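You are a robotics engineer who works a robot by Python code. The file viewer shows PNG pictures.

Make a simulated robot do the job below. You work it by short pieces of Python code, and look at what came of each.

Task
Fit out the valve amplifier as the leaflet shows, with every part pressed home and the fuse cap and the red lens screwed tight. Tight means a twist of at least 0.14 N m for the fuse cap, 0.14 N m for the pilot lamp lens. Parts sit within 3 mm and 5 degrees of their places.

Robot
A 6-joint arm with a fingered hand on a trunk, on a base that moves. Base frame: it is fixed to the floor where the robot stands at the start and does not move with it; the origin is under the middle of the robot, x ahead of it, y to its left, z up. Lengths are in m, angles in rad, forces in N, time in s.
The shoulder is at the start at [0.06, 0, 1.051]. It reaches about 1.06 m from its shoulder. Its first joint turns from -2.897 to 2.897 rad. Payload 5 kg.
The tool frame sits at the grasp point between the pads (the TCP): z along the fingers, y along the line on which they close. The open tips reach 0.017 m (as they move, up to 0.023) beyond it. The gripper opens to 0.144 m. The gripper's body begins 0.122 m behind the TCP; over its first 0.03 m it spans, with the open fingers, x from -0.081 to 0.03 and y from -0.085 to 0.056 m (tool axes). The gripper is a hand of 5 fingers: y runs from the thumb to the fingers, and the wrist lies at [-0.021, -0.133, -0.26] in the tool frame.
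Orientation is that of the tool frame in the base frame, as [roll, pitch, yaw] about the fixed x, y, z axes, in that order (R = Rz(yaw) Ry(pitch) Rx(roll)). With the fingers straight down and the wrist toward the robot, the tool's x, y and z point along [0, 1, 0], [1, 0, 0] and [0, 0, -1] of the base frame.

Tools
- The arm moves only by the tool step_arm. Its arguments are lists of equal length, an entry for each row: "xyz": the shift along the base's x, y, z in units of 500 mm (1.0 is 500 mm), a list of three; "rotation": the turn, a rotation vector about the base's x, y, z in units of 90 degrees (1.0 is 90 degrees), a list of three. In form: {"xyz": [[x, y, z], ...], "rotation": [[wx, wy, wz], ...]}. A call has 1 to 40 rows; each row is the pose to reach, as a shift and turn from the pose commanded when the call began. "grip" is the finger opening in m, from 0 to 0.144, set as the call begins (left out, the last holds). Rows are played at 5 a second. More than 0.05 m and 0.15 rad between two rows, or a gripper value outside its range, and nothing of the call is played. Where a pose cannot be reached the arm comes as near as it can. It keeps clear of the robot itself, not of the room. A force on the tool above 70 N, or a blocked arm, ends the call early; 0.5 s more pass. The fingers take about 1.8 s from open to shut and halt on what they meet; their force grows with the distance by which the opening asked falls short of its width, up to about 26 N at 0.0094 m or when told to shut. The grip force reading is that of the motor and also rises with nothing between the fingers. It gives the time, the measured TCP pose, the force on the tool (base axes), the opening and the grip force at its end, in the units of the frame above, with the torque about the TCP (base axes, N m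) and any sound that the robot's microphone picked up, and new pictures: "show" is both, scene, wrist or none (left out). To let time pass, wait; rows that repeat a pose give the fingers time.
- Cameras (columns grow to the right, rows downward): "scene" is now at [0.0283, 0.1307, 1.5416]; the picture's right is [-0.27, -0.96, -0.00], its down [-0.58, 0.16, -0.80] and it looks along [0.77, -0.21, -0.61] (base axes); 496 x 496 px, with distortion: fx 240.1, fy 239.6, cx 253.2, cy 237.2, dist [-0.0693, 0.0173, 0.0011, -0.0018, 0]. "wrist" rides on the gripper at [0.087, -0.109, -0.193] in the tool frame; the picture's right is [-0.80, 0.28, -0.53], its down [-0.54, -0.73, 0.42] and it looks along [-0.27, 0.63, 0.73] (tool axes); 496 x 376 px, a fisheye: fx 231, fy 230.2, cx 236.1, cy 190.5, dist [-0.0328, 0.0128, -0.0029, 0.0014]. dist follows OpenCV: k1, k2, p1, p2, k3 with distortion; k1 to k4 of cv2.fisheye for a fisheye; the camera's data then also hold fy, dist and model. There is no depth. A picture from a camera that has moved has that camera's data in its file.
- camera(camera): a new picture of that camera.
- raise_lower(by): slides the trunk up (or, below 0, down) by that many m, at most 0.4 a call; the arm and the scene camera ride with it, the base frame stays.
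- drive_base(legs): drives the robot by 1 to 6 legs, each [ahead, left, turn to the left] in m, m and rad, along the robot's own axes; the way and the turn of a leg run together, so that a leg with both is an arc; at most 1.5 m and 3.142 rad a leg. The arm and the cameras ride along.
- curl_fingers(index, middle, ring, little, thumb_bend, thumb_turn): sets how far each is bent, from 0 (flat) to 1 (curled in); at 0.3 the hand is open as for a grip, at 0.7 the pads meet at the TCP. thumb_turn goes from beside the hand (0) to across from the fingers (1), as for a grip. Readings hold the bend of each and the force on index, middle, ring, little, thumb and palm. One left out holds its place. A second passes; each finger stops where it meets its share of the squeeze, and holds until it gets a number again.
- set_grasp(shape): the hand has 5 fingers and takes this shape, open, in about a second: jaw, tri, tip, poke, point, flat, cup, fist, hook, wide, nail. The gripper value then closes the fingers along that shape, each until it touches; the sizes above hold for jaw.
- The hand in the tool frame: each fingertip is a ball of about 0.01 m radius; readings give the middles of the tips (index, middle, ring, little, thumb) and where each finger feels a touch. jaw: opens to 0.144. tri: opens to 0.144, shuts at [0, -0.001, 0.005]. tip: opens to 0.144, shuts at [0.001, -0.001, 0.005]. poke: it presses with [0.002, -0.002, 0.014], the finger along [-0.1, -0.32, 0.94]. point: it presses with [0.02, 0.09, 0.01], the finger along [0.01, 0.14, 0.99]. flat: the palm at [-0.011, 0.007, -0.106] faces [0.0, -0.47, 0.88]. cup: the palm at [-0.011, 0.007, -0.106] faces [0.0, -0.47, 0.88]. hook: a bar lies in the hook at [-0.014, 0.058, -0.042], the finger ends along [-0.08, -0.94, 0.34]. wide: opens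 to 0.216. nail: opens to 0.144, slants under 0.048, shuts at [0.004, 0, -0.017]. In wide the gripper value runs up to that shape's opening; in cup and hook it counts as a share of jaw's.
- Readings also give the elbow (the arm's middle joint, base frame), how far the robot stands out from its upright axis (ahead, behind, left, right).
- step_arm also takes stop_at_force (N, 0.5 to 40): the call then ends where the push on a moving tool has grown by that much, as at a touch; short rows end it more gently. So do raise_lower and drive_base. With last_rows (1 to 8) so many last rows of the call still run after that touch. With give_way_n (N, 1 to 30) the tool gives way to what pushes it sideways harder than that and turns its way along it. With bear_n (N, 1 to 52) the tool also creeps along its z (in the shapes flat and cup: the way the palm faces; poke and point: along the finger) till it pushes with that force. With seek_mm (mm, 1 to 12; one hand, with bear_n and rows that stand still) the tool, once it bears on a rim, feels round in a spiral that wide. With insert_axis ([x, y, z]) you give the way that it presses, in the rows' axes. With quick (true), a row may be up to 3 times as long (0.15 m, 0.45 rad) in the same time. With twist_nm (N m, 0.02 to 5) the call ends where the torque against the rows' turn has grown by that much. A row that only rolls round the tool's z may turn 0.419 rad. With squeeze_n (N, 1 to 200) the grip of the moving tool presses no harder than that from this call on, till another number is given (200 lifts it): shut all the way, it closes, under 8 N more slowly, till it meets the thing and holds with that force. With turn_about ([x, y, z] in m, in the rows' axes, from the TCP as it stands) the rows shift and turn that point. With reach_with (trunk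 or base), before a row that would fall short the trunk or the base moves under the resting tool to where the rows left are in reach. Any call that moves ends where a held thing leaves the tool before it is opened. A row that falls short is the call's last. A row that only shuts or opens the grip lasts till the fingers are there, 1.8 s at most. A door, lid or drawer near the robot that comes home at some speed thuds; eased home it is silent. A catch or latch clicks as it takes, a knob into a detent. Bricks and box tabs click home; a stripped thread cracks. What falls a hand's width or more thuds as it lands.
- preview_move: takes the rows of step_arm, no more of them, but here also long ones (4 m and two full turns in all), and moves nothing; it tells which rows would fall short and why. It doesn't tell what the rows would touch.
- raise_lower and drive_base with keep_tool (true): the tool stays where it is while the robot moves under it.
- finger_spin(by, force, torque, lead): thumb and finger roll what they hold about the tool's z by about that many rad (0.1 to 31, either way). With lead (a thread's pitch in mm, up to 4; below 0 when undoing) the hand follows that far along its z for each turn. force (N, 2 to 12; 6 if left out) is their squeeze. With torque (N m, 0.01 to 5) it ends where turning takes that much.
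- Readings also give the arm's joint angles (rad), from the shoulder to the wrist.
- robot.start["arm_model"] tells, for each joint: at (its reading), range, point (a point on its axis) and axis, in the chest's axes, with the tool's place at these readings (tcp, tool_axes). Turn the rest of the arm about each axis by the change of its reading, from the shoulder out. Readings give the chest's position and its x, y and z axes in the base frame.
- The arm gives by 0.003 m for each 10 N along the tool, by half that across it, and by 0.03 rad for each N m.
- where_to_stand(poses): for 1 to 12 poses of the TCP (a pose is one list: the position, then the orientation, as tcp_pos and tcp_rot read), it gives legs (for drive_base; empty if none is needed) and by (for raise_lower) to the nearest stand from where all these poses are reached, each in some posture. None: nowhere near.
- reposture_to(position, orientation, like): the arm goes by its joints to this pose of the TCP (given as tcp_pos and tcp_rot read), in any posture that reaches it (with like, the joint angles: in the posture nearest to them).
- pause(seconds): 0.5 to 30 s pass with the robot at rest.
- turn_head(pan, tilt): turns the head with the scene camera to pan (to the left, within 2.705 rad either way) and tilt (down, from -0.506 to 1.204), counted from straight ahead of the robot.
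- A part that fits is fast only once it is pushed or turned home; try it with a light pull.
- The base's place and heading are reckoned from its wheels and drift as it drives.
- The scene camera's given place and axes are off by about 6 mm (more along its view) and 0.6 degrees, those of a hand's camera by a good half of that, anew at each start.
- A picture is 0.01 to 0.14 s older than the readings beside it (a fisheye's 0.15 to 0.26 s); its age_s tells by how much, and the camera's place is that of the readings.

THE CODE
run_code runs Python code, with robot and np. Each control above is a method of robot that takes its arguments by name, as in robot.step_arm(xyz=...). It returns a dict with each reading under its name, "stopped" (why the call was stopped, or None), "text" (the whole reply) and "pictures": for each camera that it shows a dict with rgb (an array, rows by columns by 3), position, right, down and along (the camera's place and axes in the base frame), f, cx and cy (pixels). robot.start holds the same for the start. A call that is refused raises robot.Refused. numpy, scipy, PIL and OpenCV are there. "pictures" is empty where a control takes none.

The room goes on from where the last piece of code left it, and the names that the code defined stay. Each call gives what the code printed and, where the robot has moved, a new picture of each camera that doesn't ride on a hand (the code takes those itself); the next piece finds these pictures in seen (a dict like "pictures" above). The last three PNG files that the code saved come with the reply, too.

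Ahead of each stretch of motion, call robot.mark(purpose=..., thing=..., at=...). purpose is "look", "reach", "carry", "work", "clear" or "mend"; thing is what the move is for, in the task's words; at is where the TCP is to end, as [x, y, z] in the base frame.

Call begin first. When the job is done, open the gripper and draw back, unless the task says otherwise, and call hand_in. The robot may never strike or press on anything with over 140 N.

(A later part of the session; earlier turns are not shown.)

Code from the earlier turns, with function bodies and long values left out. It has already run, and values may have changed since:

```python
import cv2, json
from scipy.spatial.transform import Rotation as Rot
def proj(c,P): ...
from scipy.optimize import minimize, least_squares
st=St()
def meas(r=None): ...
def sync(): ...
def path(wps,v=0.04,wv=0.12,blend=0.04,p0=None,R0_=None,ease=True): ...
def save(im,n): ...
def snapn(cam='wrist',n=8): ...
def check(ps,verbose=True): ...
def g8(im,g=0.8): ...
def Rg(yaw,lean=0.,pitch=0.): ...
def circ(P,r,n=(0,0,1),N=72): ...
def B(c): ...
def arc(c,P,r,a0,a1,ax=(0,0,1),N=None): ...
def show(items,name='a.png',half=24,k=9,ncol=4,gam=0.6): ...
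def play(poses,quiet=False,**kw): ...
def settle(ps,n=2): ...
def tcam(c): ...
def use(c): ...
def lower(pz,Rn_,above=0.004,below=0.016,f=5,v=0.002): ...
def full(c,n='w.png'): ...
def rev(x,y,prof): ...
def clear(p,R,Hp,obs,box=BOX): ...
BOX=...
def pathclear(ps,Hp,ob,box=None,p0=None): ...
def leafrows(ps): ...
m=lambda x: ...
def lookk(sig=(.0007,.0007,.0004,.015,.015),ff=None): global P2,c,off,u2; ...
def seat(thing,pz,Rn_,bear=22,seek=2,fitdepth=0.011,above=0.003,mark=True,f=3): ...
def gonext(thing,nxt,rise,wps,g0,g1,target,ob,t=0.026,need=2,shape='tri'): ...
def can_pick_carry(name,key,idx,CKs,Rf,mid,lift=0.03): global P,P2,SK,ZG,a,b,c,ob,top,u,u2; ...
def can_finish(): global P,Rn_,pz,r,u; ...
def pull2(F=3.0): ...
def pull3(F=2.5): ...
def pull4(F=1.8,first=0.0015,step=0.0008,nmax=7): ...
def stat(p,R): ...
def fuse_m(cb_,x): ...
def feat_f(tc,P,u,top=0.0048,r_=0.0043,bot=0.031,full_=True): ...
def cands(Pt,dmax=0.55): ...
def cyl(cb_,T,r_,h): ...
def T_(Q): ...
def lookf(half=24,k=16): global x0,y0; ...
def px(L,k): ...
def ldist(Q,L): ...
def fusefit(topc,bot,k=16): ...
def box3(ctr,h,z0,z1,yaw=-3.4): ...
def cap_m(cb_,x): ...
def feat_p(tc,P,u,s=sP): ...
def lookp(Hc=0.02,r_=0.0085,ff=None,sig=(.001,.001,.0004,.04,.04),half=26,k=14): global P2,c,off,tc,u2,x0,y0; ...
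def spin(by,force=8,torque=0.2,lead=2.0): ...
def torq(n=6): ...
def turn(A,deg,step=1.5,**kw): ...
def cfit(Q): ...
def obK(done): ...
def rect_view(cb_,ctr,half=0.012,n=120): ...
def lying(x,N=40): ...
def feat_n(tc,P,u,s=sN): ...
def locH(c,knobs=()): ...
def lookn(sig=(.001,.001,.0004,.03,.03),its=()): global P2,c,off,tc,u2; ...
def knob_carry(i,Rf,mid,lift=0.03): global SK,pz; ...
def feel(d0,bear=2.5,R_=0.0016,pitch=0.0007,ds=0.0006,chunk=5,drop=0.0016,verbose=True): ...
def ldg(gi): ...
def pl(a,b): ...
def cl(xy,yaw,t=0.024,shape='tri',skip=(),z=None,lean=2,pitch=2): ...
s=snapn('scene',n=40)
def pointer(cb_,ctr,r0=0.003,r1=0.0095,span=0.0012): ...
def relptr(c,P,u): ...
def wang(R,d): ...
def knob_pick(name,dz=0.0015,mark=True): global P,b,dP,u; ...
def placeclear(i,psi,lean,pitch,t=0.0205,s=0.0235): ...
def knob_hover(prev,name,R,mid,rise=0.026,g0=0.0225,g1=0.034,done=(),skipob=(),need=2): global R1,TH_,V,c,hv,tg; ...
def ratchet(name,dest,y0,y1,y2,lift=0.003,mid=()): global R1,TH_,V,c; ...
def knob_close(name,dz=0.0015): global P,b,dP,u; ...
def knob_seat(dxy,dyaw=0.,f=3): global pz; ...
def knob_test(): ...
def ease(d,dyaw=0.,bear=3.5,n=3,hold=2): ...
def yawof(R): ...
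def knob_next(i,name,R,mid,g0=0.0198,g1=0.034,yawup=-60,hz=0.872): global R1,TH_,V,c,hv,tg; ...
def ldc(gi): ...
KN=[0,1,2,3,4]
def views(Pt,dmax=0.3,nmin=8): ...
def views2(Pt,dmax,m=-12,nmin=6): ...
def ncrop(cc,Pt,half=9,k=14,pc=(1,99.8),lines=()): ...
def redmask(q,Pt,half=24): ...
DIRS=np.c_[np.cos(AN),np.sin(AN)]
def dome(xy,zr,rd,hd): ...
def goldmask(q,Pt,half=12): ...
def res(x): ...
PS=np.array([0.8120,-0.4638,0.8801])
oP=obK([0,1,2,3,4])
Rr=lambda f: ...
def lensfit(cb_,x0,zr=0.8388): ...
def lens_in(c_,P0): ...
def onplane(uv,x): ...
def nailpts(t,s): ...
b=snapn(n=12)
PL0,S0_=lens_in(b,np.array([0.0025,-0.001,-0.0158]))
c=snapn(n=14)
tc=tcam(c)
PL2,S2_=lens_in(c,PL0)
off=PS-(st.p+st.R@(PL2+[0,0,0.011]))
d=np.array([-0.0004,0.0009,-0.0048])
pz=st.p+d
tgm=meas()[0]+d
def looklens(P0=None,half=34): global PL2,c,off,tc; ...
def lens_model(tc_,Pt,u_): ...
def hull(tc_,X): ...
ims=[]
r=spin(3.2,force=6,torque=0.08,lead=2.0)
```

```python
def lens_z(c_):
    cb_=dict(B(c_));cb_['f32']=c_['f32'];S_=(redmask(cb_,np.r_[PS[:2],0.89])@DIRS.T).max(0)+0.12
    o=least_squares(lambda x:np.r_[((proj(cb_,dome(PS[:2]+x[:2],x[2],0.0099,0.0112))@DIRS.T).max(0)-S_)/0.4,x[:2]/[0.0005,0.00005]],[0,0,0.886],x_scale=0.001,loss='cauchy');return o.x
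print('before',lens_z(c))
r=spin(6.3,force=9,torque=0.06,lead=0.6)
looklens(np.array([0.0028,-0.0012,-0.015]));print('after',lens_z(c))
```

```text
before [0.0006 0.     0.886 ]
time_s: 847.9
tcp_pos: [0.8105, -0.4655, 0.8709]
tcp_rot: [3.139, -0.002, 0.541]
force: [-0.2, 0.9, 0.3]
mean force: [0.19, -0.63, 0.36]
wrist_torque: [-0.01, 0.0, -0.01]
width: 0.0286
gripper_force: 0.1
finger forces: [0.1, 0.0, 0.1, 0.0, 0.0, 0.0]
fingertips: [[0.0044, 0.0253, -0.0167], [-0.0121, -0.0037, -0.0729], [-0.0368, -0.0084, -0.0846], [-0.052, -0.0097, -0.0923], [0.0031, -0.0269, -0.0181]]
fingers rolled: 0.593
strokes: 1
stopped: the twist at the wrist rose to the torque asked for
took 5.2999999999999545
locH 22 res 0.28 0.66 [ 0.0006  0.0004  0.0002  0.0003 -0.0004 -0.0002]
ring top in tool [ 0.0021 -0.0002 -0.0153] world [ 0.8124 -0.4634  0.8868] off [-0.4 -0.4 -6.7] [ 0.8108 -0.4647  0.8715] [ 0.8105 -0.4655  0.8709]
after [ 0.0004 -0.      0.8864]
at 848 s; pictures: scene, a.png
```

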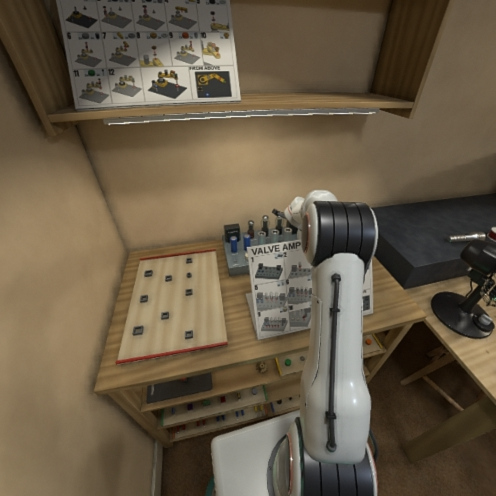

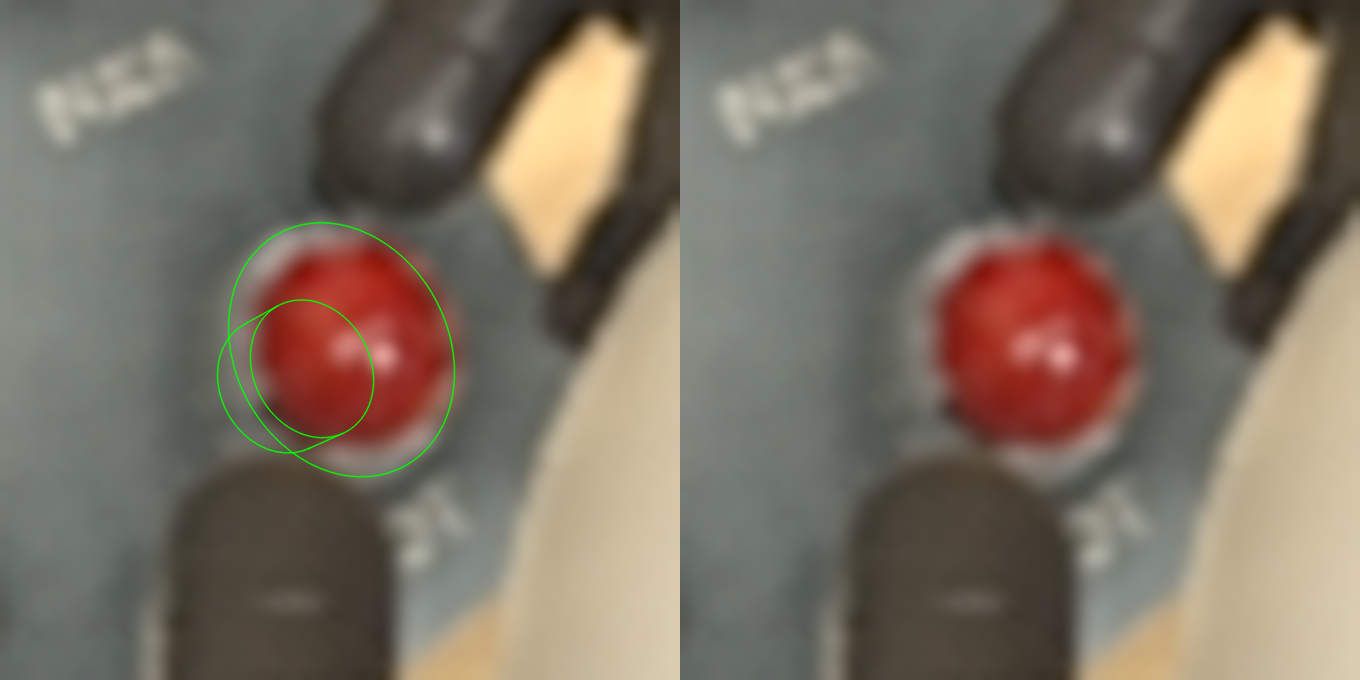

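```python
r=spin(4.5,force=8,torque=0.11,lead=0.8)
looklens(np.array([0.0028,-0.0012,-0.015]));print('after',lens_z(c))
```

```text
time_s: 912.2
tcp_pos: [0.8057, -0.4719, 0.8781]
tcp_rot: [-3.121, -0.024, 0.848]
force: [0.8, -0.5, -0.6]
wrist_torque: [-0.02, 0.02, -0.03]
width: 0.0417
gripper_force: 0.1
finger forces: [0.0, 0.0, 0.0, 0.0, 0.0, 0.1]
fingertips: [[0.0022, 0.0314, -0.016], [-0.0118, -0.0052, -0.0666], [-0.0347, -0.0102, -0.0786], [-0.0525, -0.0107, -0.0878], [0.0016, -0.0319, -0.0169]]
fingers rolled: 4.294
strokes: 7
stopped: the twist at the wrist rose to the torque asked for
took 64.30000000000007
locH 18 res 0.38 0.78 [ 0.0022 -0.0005 -0.0013  0.0005 -0.0014 -0.0084]
ring top in tool [ 0.0119 -0.0027 -0.0106] world [ 0.8129 -0.462   0.8877] off [-0.9 -1.8 -7.6] [ 0.807  -0.4723  0.8768] [ 0.8057 -0.4719  0.8781]
after [0.0013 0.     0.885 ]
at 912 s; pictures: scene, a.png
```

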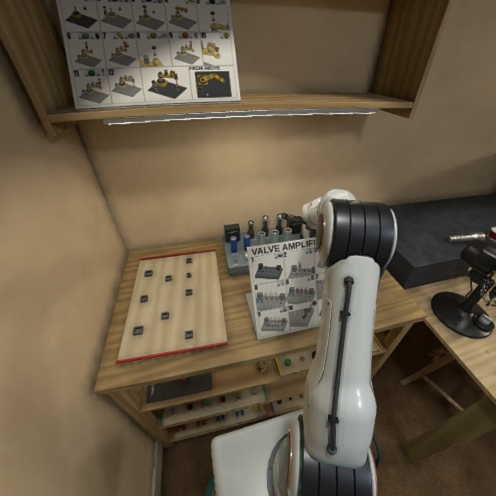

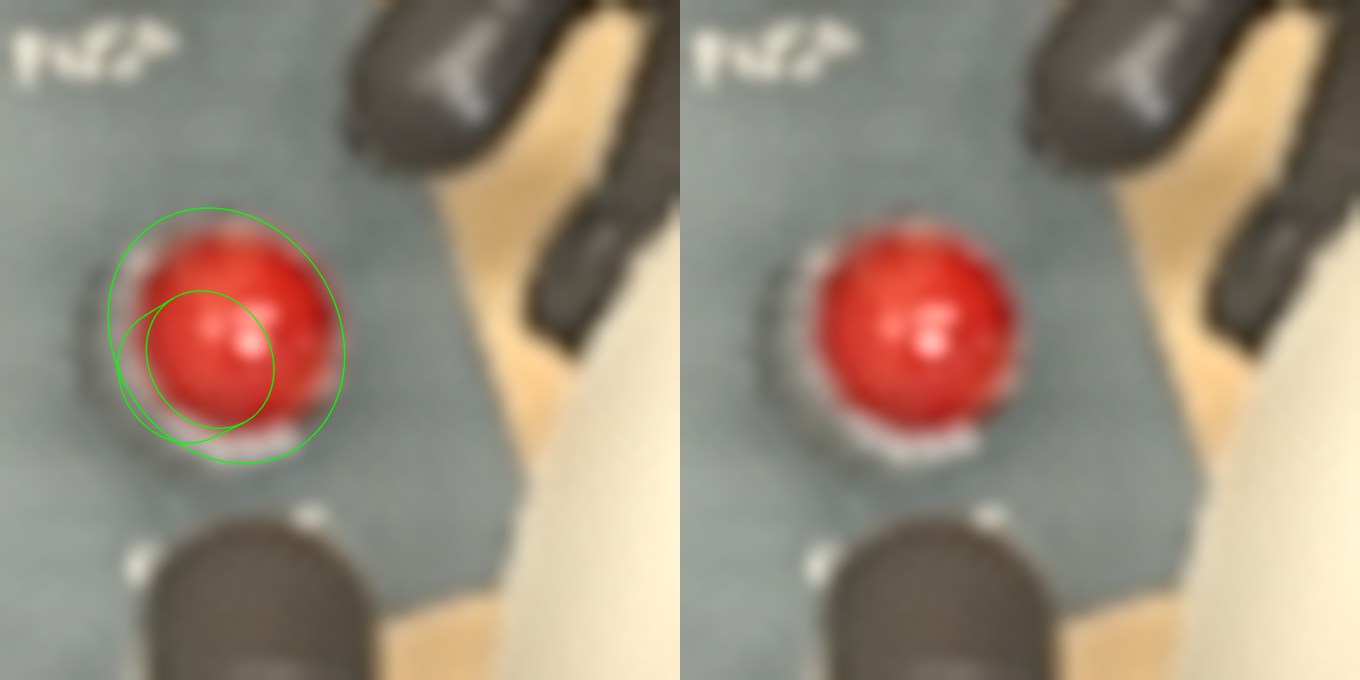

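```python
print(st.r['text'])
s2=snapn('scene',n=20);print(s['position'],s2['position'])
def cr(q): return cv2.resize(g8(q['f32'][200:350,210:390],0.8),None,fx=4,fy=4,interpolation=cv2.INTER_CUBIC)
save(np.hstack([cr(s),cr(s2)]),'s.png');full(c)
for nm,(y0,y1,x0,x1) in dict(leaf=(262,332,256,300),amp=(222,272,222,246),tray=(255,350,195,228),shelf=(20,110,70,240)).items():
    a_=s['f32'][y0:y1,x0:x1].mean(2).astype(np.float32);b_=s2['f32'][y0:y1,x0:x1].mean(2).astype(np.float32)
    M=np.eye(2,3,dtype=np.float32);cc_,M=cv2.findTransformECC(a_,b_,M,cv2.MOTION_TRANSLATION,(3,100,1e-6),None,3);print(nm,M[:,2].round(2),round(cc_,3))
print(stat(*meas()))
```

```text
time_s: 912.2
tcp_pos: [0.8057, -0.4719, 0.8781]
tcp_rot: [-3.121, -0.024, 0.848]
force: [0.8, -0.5, -0.6]
wrist_torque: [-0.02, 0.02, -0.03]
width: 0.0417
gripper_force: 0.1
shape: nail
bend: [0.69, 0.93, 0.95, 0.96, 0.48, 1.0]
finger forces: [0.0, 0.0, 0.0, 0.0, 0.0, 0.1]
fingertips: [[0.0022, 0.0314, -0.016], [-0.0118, -0.0052, -0.0666], [-0.0347, -0.0102, -0.0786], [-0.0525, -0.0107, -0.0878], [0.0016, -0.0319, -0.0169]]
joint angles: [0.421, 0.562, 0.0, 1.576, -0.518, 0.49, 0.501]
elbow: [0.3555, -0.2607, 1.3289]
trunk travel left (down, up): [-0.46, 0.13]
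robot x, y, heading: [0.0904, -0.1681, 0.001]
stands out: [0.787, 0.319, 0.319, 0.397]
chest position: [0.0933, -0.1688, 1.0502]
chest axes: [[1.0, 0.0026, -0.0013], [-0.0026, 1.0, 0.0004], [0.0013, -0.0004, 1.0]]
head pan, tilt: [-0.272, 0.651]
fingers rolled: 4.294
strokes: 7
stopped: the twist at the wrist rose to the torque asked for
[ 0.1221 -0.0353  1.5413] [ 0.1221 -0.0381  1.5415]
leaf [-0.59  0.08] 0.954
amp [-0.42  0.07] 0.926
tray [-7.14 -7.12] 0.24
shelf [-1.04  0.15] 0.998
(10, 166, np.float64(0.0), array([-0.51,  0.49,  0.5 ]))
at 912 s; pictures: s.png, w.png
```

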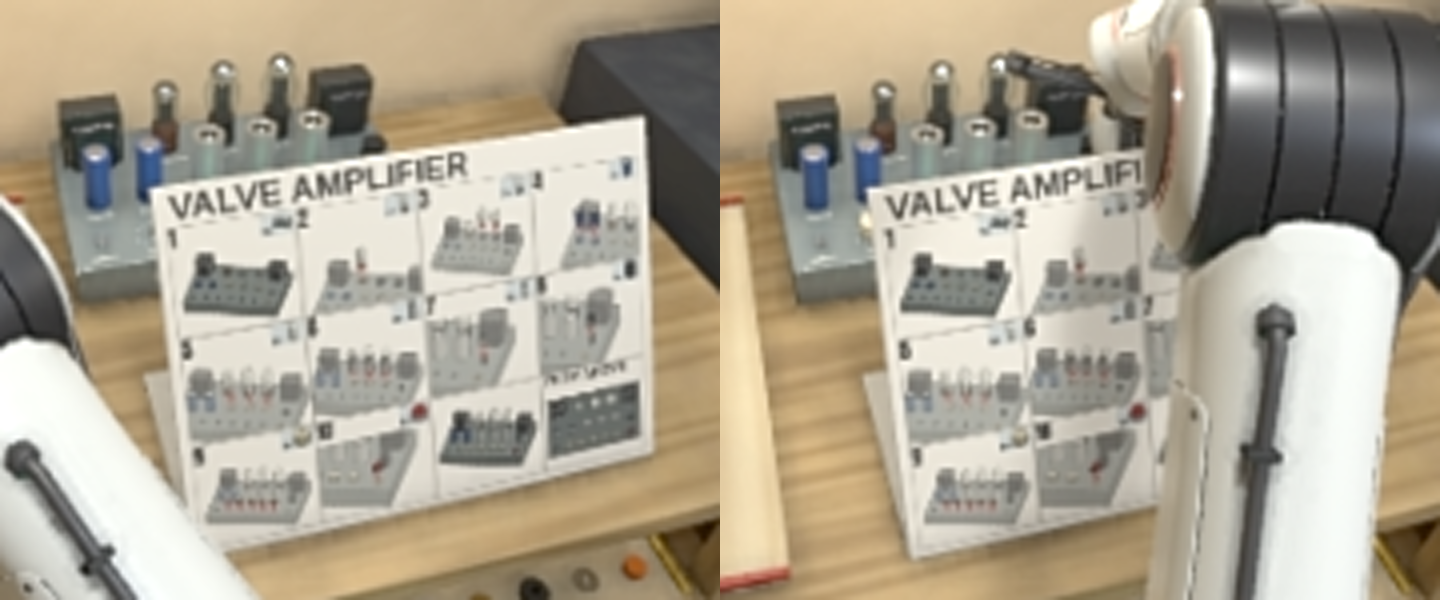

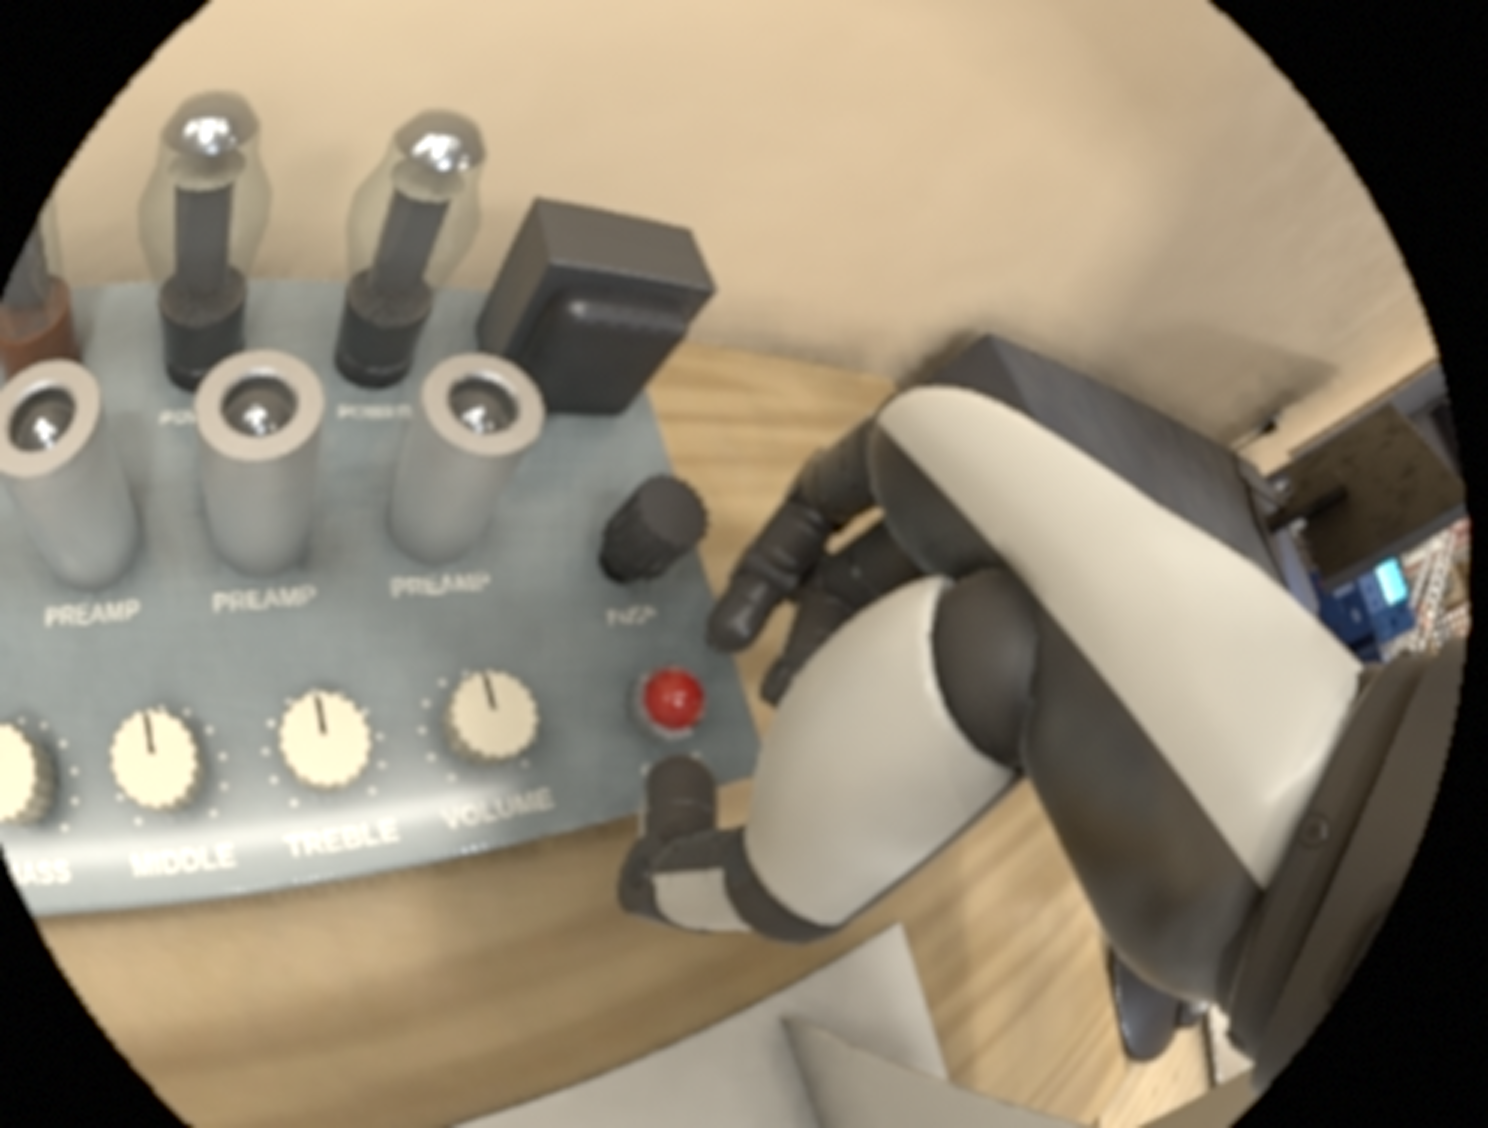

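```python
sync();st.p=st.p+np.array([0.0003,0.0007,0.0005]);R1=Rg(-51)
tg=np.r_[PS[:2]+[0.0003,0.0002],0.870]-R1@np.array([0.003,-0.0015,0]);print(stat(tg,R1))
robot.mark(purpose='work',thing='red lens',at=list(map(float,tg)))
ps=path([(tg+[0,0,0.005],R1)],v=0.004,wv=0.05,ease=False)+settle(path([(tg,R1)],p0=tg+[0,0,0.005],R0_=R1,v=0.002,ease=False),2)
r=play(ps,grip=0.033,stop_at_force=2.5);print(tg,r['fingertips'][0],r['fingertips'][4],r.get('touch'))
looklens(np.array([0.003,-0.0012,-0.0145]));print('lens',lens_z(c),'stud axis in tool',T_(np.r_[PS[:2],0.885]))
```

```text
(15, 165, np.float64(0.0), array([-0.82,  0.6 ,  0.89]))
stopped: None | time_s=914.3 tcp_pos=[0.8111, -0.4682, 0.8697] tcp_rot=[3.14, 0.002, 0.684] force=[0.3, -0.1, -1.0] mean force=[0.1, 0.1, 0.1] wrist_torque=[0.0, 0.02, 0.0] width=0.0331 gripper_force=0.1 finger forces=[0.0, 0.0, 0.1, 0.0, 0.1, 0.0]
[ 0.8109 -0.4667  0.87  ] [0.0034, 0.0265, -0.0157] [0.0017, -0.0279, -0.0179] None
locH 21 res 0.23 1.13 [ 0.0004  0.0001  0.0004 -0.0002 -0.0004 -0.0006]
ring top in tool [ 0.0067 -0.0066 -0.0216] world [ 0.8119 -0.4588  0.8919] off [  0.1  -5.  -11.8] [ 0.811  -0.4682  0.8703] [ 0.8111 -0.4682  0.8697]
lens [-0.0001  0.      0.8855] stud axis in tool [[ 0.0036 -0.0027 -0.0147]]
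at 914 s; pictures: scene, a.png
```

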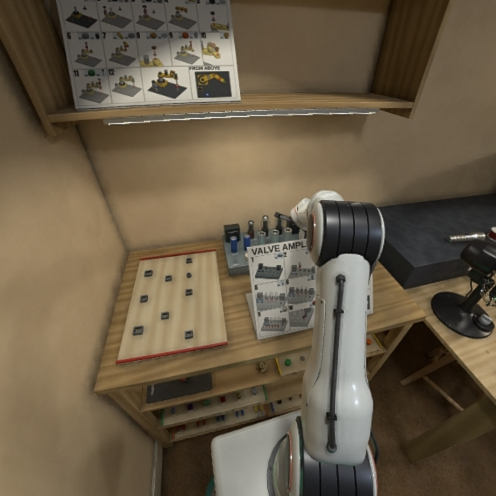

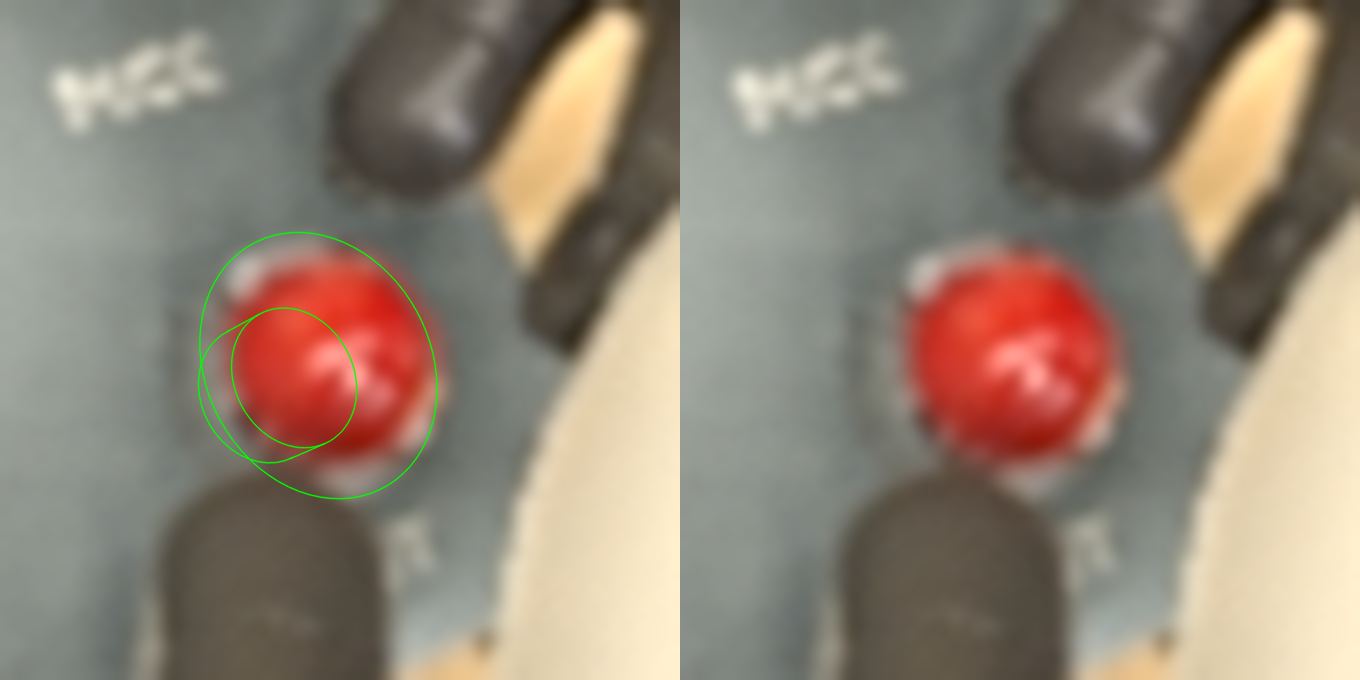

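```python
r=play([(st.p,st.R)]*3,grip=0.0,squeeze_n=200);print(r['fingertips'][0],r['fingertips'][4],r.get('touch'))
def axis_now():
    r=st.r;pm,Rm=meas();t=(np.array(r['fingertips'][0])+np.array(r['fingertips'][4]))/2;return st.p+st.R@np.array([0.0033,t[1]+0.0005,-0.015])
A_=axis_now();print(A_)
def tw(deg,step=1.5,lim=0.2):
    A=np.r_[A_[:2],0];n=max(1,int(np.ceil(abs(deg)/step)));ps=[]
    for i in range(1,n+1):
        Rz=Rot.from_euler('z',deg*i/n,degrees=True).as_matrix();ps.append((A+Rz@(st.p-A),Rz@st.R))
    r=play(ps+[ps[-1]]*2,quiet=True,twist_nm=lim);pm,Rm=meas();arm=pm-(pm+Rm@np.array([0.0033,-0.002,-0.015]))
    F=np.array(r.get('mean force',r['force']));tq=np.array(r['wrist_torque'])+np.cross(arm,F)
    print('yaw',round(yawof(Rm),1),'tq',r['wrist_torque'],'about lens',round(tq[2],3),'F',F,r['finger forces'],r['stopped'],r.get('heard'),r['fingertips'][0],r['fingertips'][4],r['touch'][0],r['touch'][4]);return r
r=tw(-7)
```

```text
stopped: None | time_s=916.2 tcp_pos=[0.811, -0.468, 0.8702] tcp_rot=[-3.142, 0.002, 0.686] force=[-0.6, 0.4, 2.4] mean force=[-0.07, 0.33, 0.58] wrist_torque=[0.04, 0.0, 0.02] width=0.0174 gripper_force=25.8 finger forces=[21.6, 0.0, 0.0, 0.0, 22.4, 0.0]
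    touch : [[0.0028, 0.0107, -0.0121], None, None, None, [0.0025, -0.0161, -0.0125]]
[0.004, 0.0168, -0.0158] [0.0029, -0.0232, -0.0182] [[0.0028, 0.0107, -0.0121], None, None, None, [0.0025, -0.0161, -0.0125]]
[ 0.8118 -0.464   0.8853]
yaw -57.9 tq [0.03, -0.01, 0.03] about lens 0.029 F [-0.28  0.06  2.72] [22.2, 0.1, 0.0, 0.0, 23.0, 0.1] None None [0.004, 0.0168, -0.0158] [0.0029, -0.0232, -0.0182] [0.0025, 0.0102, -0.0116] [0.0013, -0.0159, -0.0122]
at 918 s; pictures: scene
```

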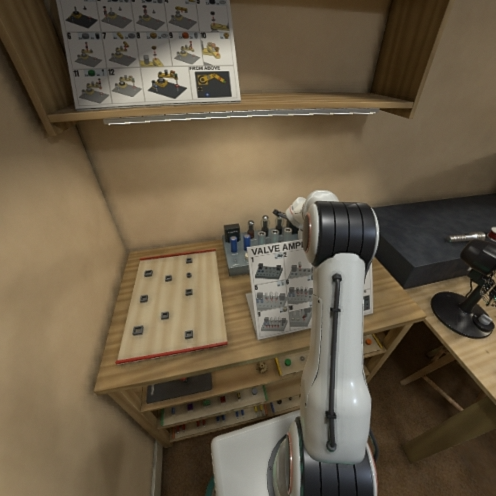

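```python
print(clear(st.p,Rg(-68),nailpts(0.0168,0.0232),oP,BOX))
r=tw(-10)
```

```text
(np.float64(0.0041990021741607885), 's4')
yaw -68.3 tq [0.05, -0.01, -0.01] about lens -0.012 F [0.2  1.2  2.73] [22.1, 0.0, 0.0, 0.0, 23.4, 0.0] None None [0.004, 0.0168, -0.0158] [0.0029, -0.0232, -0.0182] [0.0034, 0.0098, -0.0119] [0.0019, -0.0159, -0.0128]
at 920 s; pictures: scene
```

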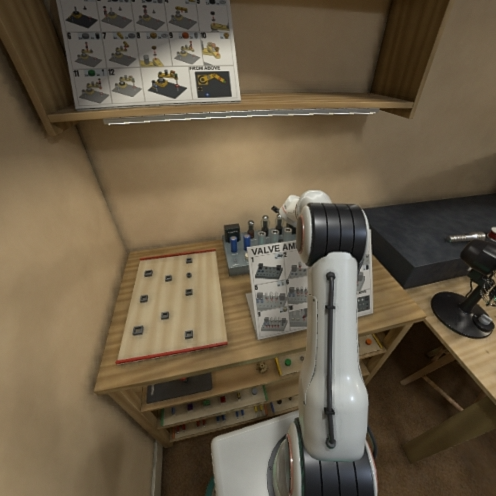

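```python
def back(deg,g=0.027,dz=0.0):
    A=np.r_[A_[:2],0];n=max(1,int(np.ceil(abs(deg)/4)));ps=[(st.p,st.R)]
    for i in range(1,n+1):
        Rz=Rot.from_euler('z',deg*i/n,degrees=True).as_matrix();ps.append((A+Rz@(st.p-A)+[0,0,dz*i/n],Rz@st.R))
    r=play(ps+[ps[-1]],quiet=True,grip=g);print('back',r['tcp_pos'],round(yawof(meas()[1]),1),r['force'],r['finger forces']);return r
def spin2(by,force=6,lead=1.0):
    t0=st.r['time_s'];r=robot.finger_spin(by=by,force=force,lead=lead);st.r=r;st.log.append({k:v for k,v in r.items() if k!='pictures'});sync()
    skip=('shape','bend','joint angles','elbow','trunk','robot x','stands','chest','head','joints allow')
    print('\n'.join(l for l in r['text'].split('\n') if not l.startswith(skip)));print('took',r['time_s']-t0);return r
r=back(11.5)
r=spin2(4.7,force=6,lead=0.8)
looklens(np.array([0.003,-0.002,-0.015]));print('lens',lens_z(c),'stud axis in tool',T_(np.r_[PS[:2],0.885]))
```

```text
back [0.8095, -0.4677, 0.8688] -56.3 [-1.0, 1.5, 0.5] [0.0, 0.0, 0.0, 0.0, 1.5, 0.0]
time_s: 986.7
tcp_pos: [0.812, -0.4786, 0.8834]
tcp_rot: [-3.07, -0.052, -0.661]
force: [-0.4, 0.5, -0.9]
mean force: [-0.08, -0.1, 0.53]
wrist_torque: [0.02, 0.02, 0.0]
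width: 0.035
gripper_force: 0.0
finger forces: [0.1, 0.1, 0.0, 0.0, 0.1, 0.0]
fingertips: [[0.0029, 0.0279, -0.0167], [-0.0135, -0.0046, -0.0672], [-0.0349, -0.0104, -0.0796], [-0.0506, -0.0122, -0.0877], [0.0032, -0.029, -0.018]]
fingers rolled: 2.094
strokes: 6
stopped: it turns too hard, or the strokes slip, at about 0.90 N m
took 64.80000000000007
locH 6 res 0.46 0.75 [ 0.0001 -0.     -0.0006 -0.0006 -0.0002 -0.0003]
ring top in tool [-0.0047 -0.011  -0.0148] world [ 0.8135 -0.4675  0.8981] off [ -1.5   3.7 -18. ] [ 0.8118 -0.4787  0.8829] [ 0.812  -0.4786  0.8834]
lens [ 0.0001 -0.      0.8832] stud axis in tool [[-0.0089 -0.0121 -0.0017]]
at 987 s; pictures: scene, a.png
```

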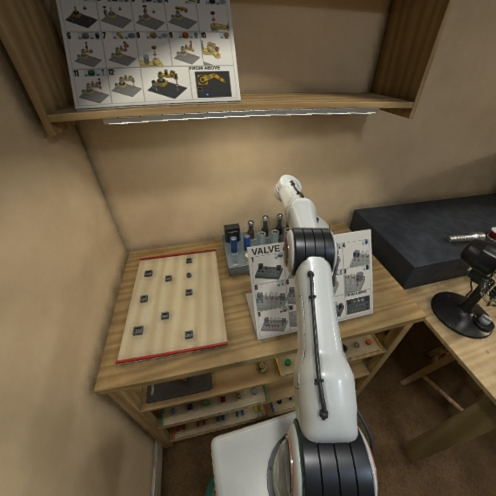

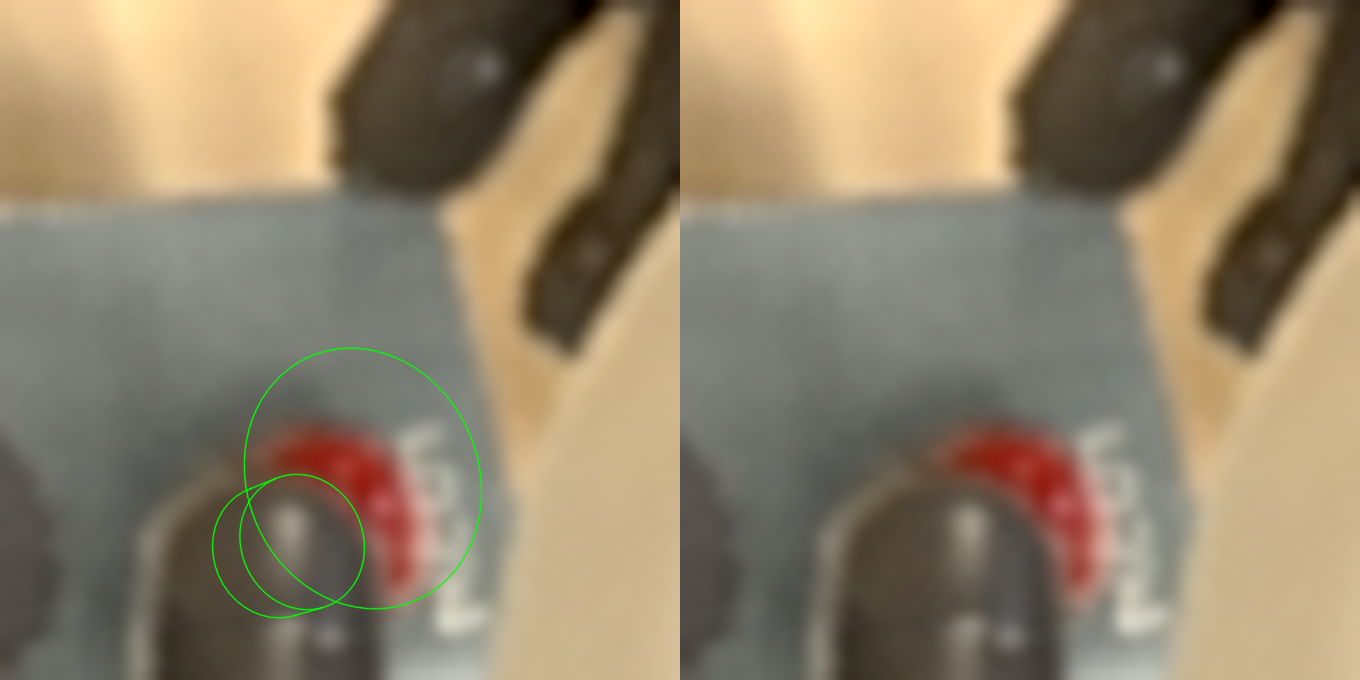

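```python
print(st.r['text']);print(st.r.get('heard'))
full(c)
s2=snapn('scene',n=20);save(np.hstack([cr(s),cr(s2)]),'s.png')
print(clear(*meas(),nailpts(0.028,0.029),oP,BOX))
```

```text
time_s: 986.7
tcp_pos: [0.812, -0.4786, 0.8834]
tcp_rot: [-3.07, -0.052, -0.661]
force: [-0.4, 0.5, -0.9]
mean force: [-0.08, -0.1, 0.53]
wrist_torque: [0.02, 0.02, 0.0]
width: 0.035
gripper_force: 0.0
shape: nail
bend: [0.71, 0.93, 0.95, 0.96, 0.48, 1.0]
finger forces: [0.1, 0.1, 0.0, 0.0, 0.1, 0.0]
fingertips: [[0.0029, 0.0279, -0.0167], [-0.0135, -0.0046, -0.0672], [-0.0349, -0.0104, -0.0796], [-0.0506, -0.0122, -0.0877], [0.0032, -0.029, -0.018]]
joint angles: [0.279, 1.002, 0.0, 0.799, -1.14, 1.864, 1.454]
elbow: [0.4579, -0.2552, 1.2094]
trunk travel left (down, up): [-0.46, 0.13]
robot x, y, heading: [0.0904, -0.1681, 0.001]
stands out: [0.865, 0.319, 0.319, 0.389]
chest position: [0.0937, -0.1687, 1.0502]
chest axes: [[1.0, 0.0025, -0.0017], [-0.0025, 1.0, 0.0003], [0.0017, -0.0003, 1.0]]
head pan, tilt: [-0.272, 0.651]
fingers rolled: 2.094
strokes: 6
stopped: it turns too hard, or the strokes slip, at about 0.90 N m
None
(np.float64(0.009363486072977188), 'fcap')
at 987 s; pictures: w.png, s.png
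```

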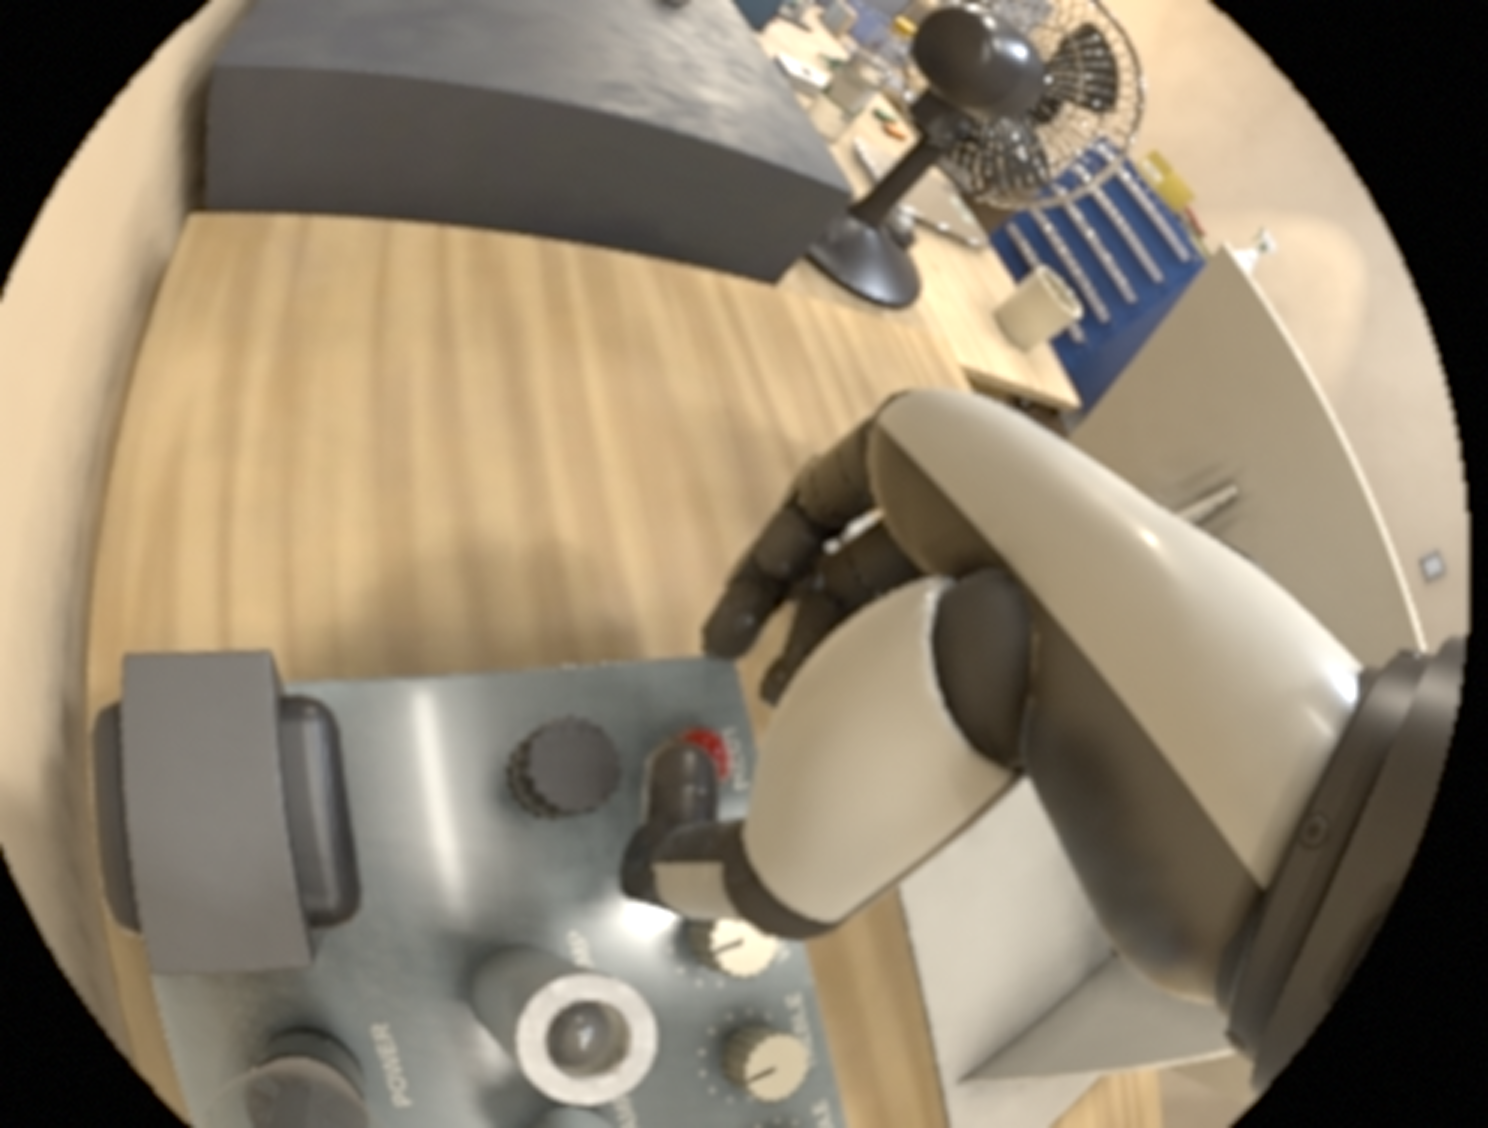

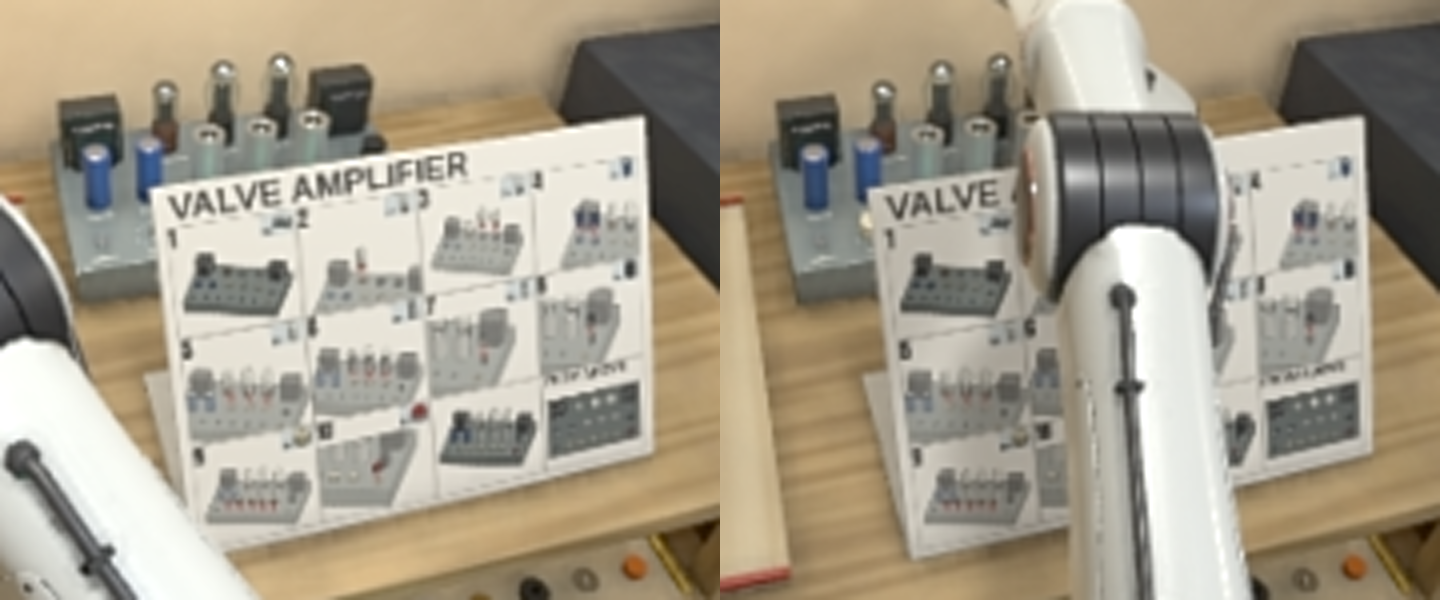

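```python
for y_ in(-116,-120,-124,-130,-136,-142,-148,-154):
    R_=Rg(y_);p_=np.r_[PS[:2],0.8697]-R_@np.array([0.003,-0.002,0]);d,k=clear(p_,R_,nailpts(0.0255,0.027),oP,BOX);d2,k2=clear(p_,R_,nailpts(0.0168,0.0232),oP,BOX);print(y_,stat(p_,R_),round(d*1e3,1),k,round(d2*1e3,1),k2)
use(c);R1=Rg(-126);tg=np.r_[PS[:2],0.8705]-R1@np.array([0.003,-0.0015,0])
ps=path([(tg+[0,0,0.012],R1),(tg+[0,0,0.006],R1)],v=0.005,wv=0.04,blend=0.002,ease=False)+settle(path([(tg,R1)],p0=tg+[0,0,0.006],R0_=R1,v=0.002,ease=False),2)
oL=dict(oP);oL['lens']=rev(*PS[:2],[(.873,.0128),(.885,.0128),(.8851,.0099),(.889,.0092),(.893,.0068),(.896,0)]);pc=pathclear(ps,nailpts(0.0275,0.029),oL,BOX);print(pc,check(ps))
```

```text
-116 (47, 65, np.float64(0.0), array([-1.17,  1.74,  1.4 ])) -3.3 s4 -2.2 s4
-120 (43, 60, np.float64(0.0), array([-1.19,  1.82,  1.4 ])) 0.2 s4 0.9 s4
-124 (38, 56, np.float64(0.0), array([-1.22,  1.91,  1.39])) 3.8 s4 4.2 s4
-130 (27, 52, np.float64(0.0), array([-1.28,  2.07,  1.35])) 9.2 s4 9.2 s4
-136 (6, 48, np.float64(0.0), array([-1.39,  2.29,  1.25])) 12.5 pre3 13.9 pre3
-142 (-24, 47, np.float64(6.7), array([-1.59,  2.58,  1.05])) 11.4 pre3 11.0 fcap
-148 (-24, 46, np.float64(19.7), array([-1.58,  2.64,  1.12])) 6.7 fcap 6.3 fcap
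-154 (-25, 47, np.float64(30.9), array([-1.56,  2.69,  1.19])) 1.7 fcap 1.3 fcap
n=10 leaf 0.037 wall 0.054 shelf 0.169 ikerr 0.0000 dqmax 0.04 qend [ 0.24  1.07  0.    0.73 -1.24  1.97  1.37] ['every row is in reach']
(np.float64(4.6), 'lens', 7) True
at 987 s; pictures: scene
```

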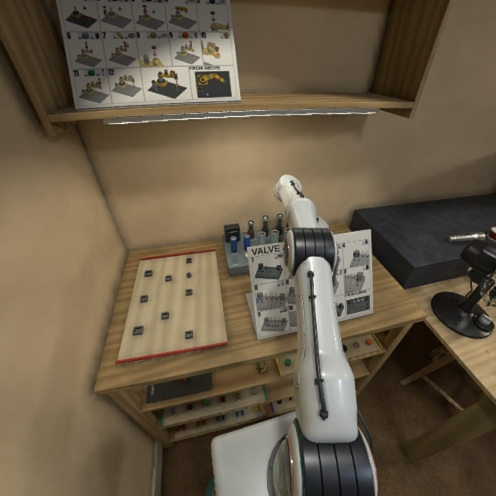

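```python
R1=Rg(-124.5);tg=np.r_[PS[:2],0.870]-R1@np.array([0.003,-0.0015,0])
ps=path([(tg+[0,0,0.012],R1),(tg+[0,0,0.006],R1)],v=0.005,wv=0.04,blend=0.002,ease=False)+settle(path([(tg,R1)],p0=tg+[0,0,0.006],R0_=R1,v=0.002,ease=False),2)
robot.mark(purpose='mend',thing='red lens',at=list(map(float,tg)))
r=play(ps,stop_at_force=2.5);print(tg,r['fingertips'][0],r['fingertips'][4],r.get('touch'))
looklens(np.array([0.003,-0.0012,-0.0145]));print('lens',lens_z(c),'stud axis in tool',T_(np.r_[PS[:2],0.885]))
```

```text
stopped: None | time_s=988.9 tcp_pos=[0.8091, -0.4629, 0.8698] tcp_rot=[-3.133, 0.002, -0.604] force=[-1.1, 0.0, -0.1] mean force=[-0.28, -0.11, 0.02] wrist_torque=[-0.02, 0.04, 0.0] width=0.0349 gripper_force=0.0 finger forces=[0.1, 0.0, 0.0, 0.0, 0.0, 0.1]
[ 0.8087 -0.4633  0.87  ] [0.0029, 0.0279, -0.0167] [0.0032, -0.029, -0.018] None
locH 8 res 0.35 1.32 [-0.0007 -0.0001 -0.001  -0.0008  0.0002 -0.0004]
ring top in tool [ 0.0039 -0.0017 -0.0137] world [ 0.8121 -0.4638  0.883 ] off [-0.1 -0.  -2.9] [ 0.808  -0.4629  0.8693] [ 0.8091 -0.4629  0.8698]
lens [ 0.     -0.      0.8828] stud axis in tool [[ 0.0038 -0.0016 -0.0157]]
at 989 s; pictures: scene, a.png
```

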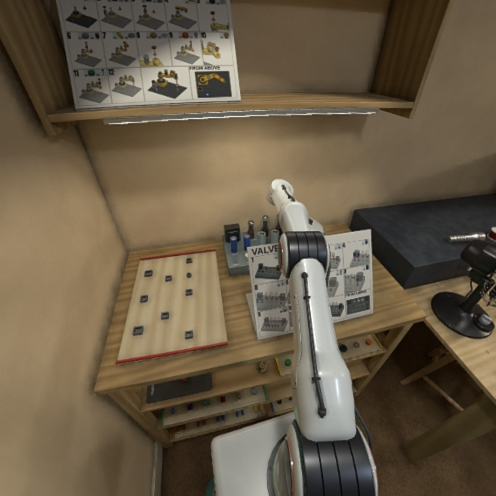

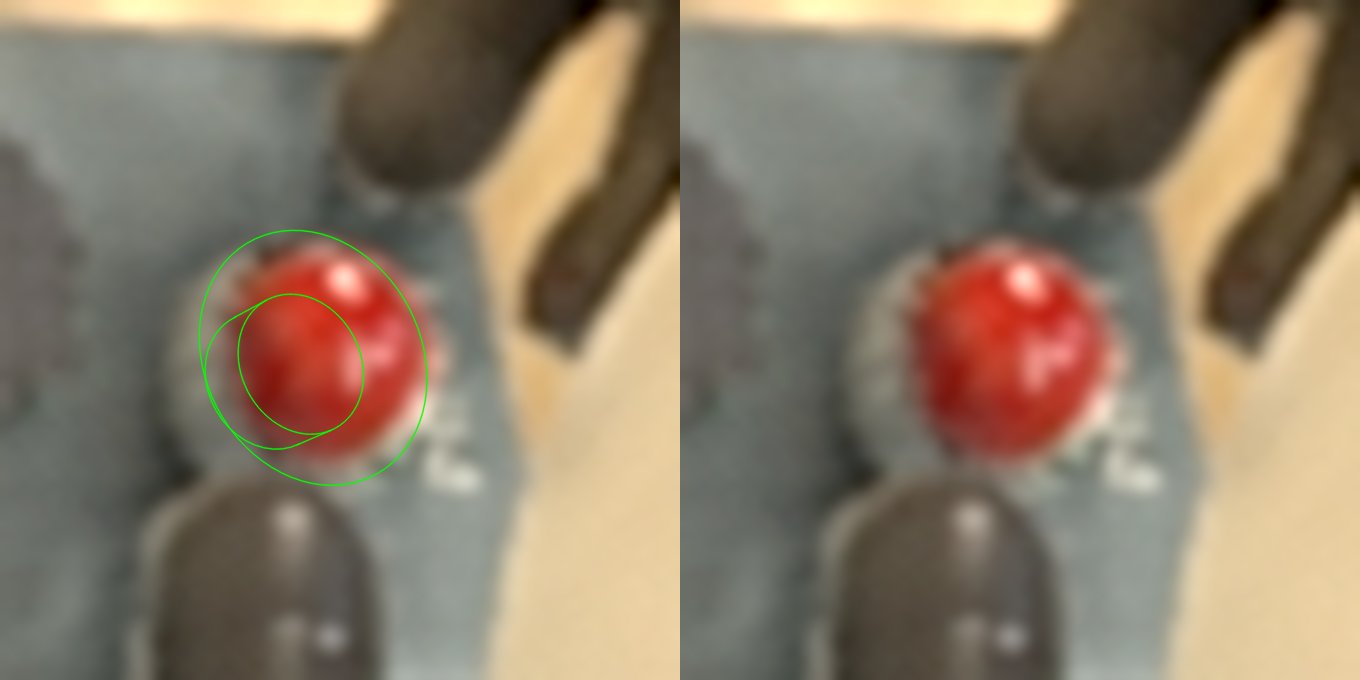

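```python
robot.mark(purpose='work',thing='red lens',at=list(map(float,st.p)))
r=play([(st.p,st.R)]*3,grip=0.0,squeeze_n=200);print(r['fingertips'][0],r['fingertips'][4],r.get('touch'))
A_=axis_now();print(A_)
r=tw(-4,step=1.0,lim=0.22)
```

```text
stopped: None | time_s=990.8 tcp_pos=[0.8084, -0.4637, 0.8717] tcp_rot=[-3.133, 0.002, -0.606] force=[-3.1, -0.1, 1.7] mean force=[-0.89, -0.12, 0.58] wrist_torque=[0.02, -0.01, -0.04] width=0.0167 gripper_force=26.0 finger forces=[21.4, 0.0, 0.0, 0.0, 19.8, 0.0]
    touch : [[0.0037, 0.0117, -0.0092], None, None, None, [0.0037, -0.0136, -0.01]]
[0.0067, 0.0179, -0.0148] [0.0036, -0.0209, -0.0171] [[0.0037, 0.0117, -0.0092], None, None, None, [0.0037, -0.0136, -0.01]]
[ 0.8112 -0.464   0.8843]
yaw -128.3 tq [-0.02, -0.02, 0.01] about lens 0.008 F [-2.34  0.84  1.91] [22.4, 0.0, 0.0, 0.1, 21.9, 0.0] None None [0.0067, 0.0179, -0.0148] [0.0021, -0.021, -0.0184] [0.0043, 0.0118, -0.0073] [0.0019, -0.0144, -0.0108]
at 992 s; pictures: scene
```

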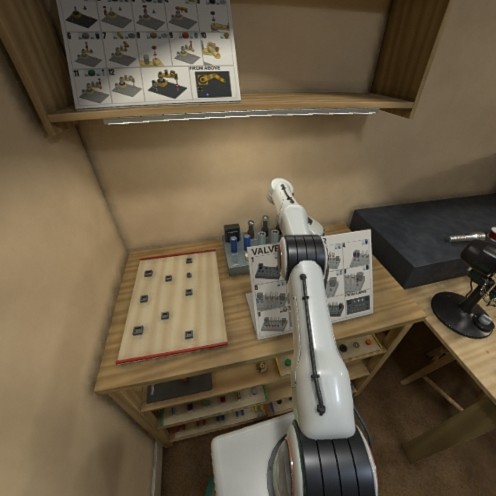

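```python
r=tw(-5.5,step=1.2,lim=0.22);print(meas()[0],stat(*meas()))
```

```text
yaw -133.8 tq [-0.05, -0.06, 0.0] about lens -0.003 F [-8.04  2.62  5.36] [25.2, 0.0, 0.0, 0.1, 21.6, 0.0] None None [0.0067, 0.0179, -0.0148] [0.0033, -0.0211, -0.0181] [0.0044, 0.0121, -0.0075] [0.0029, -0.0143, -0.0102]
[ 0.8088 -0.4628  0.8717] (16, 49, np.float64(0.0), array([-1.34,  2.2 ,  1.29]))
at 994 s; pictures: scene
```

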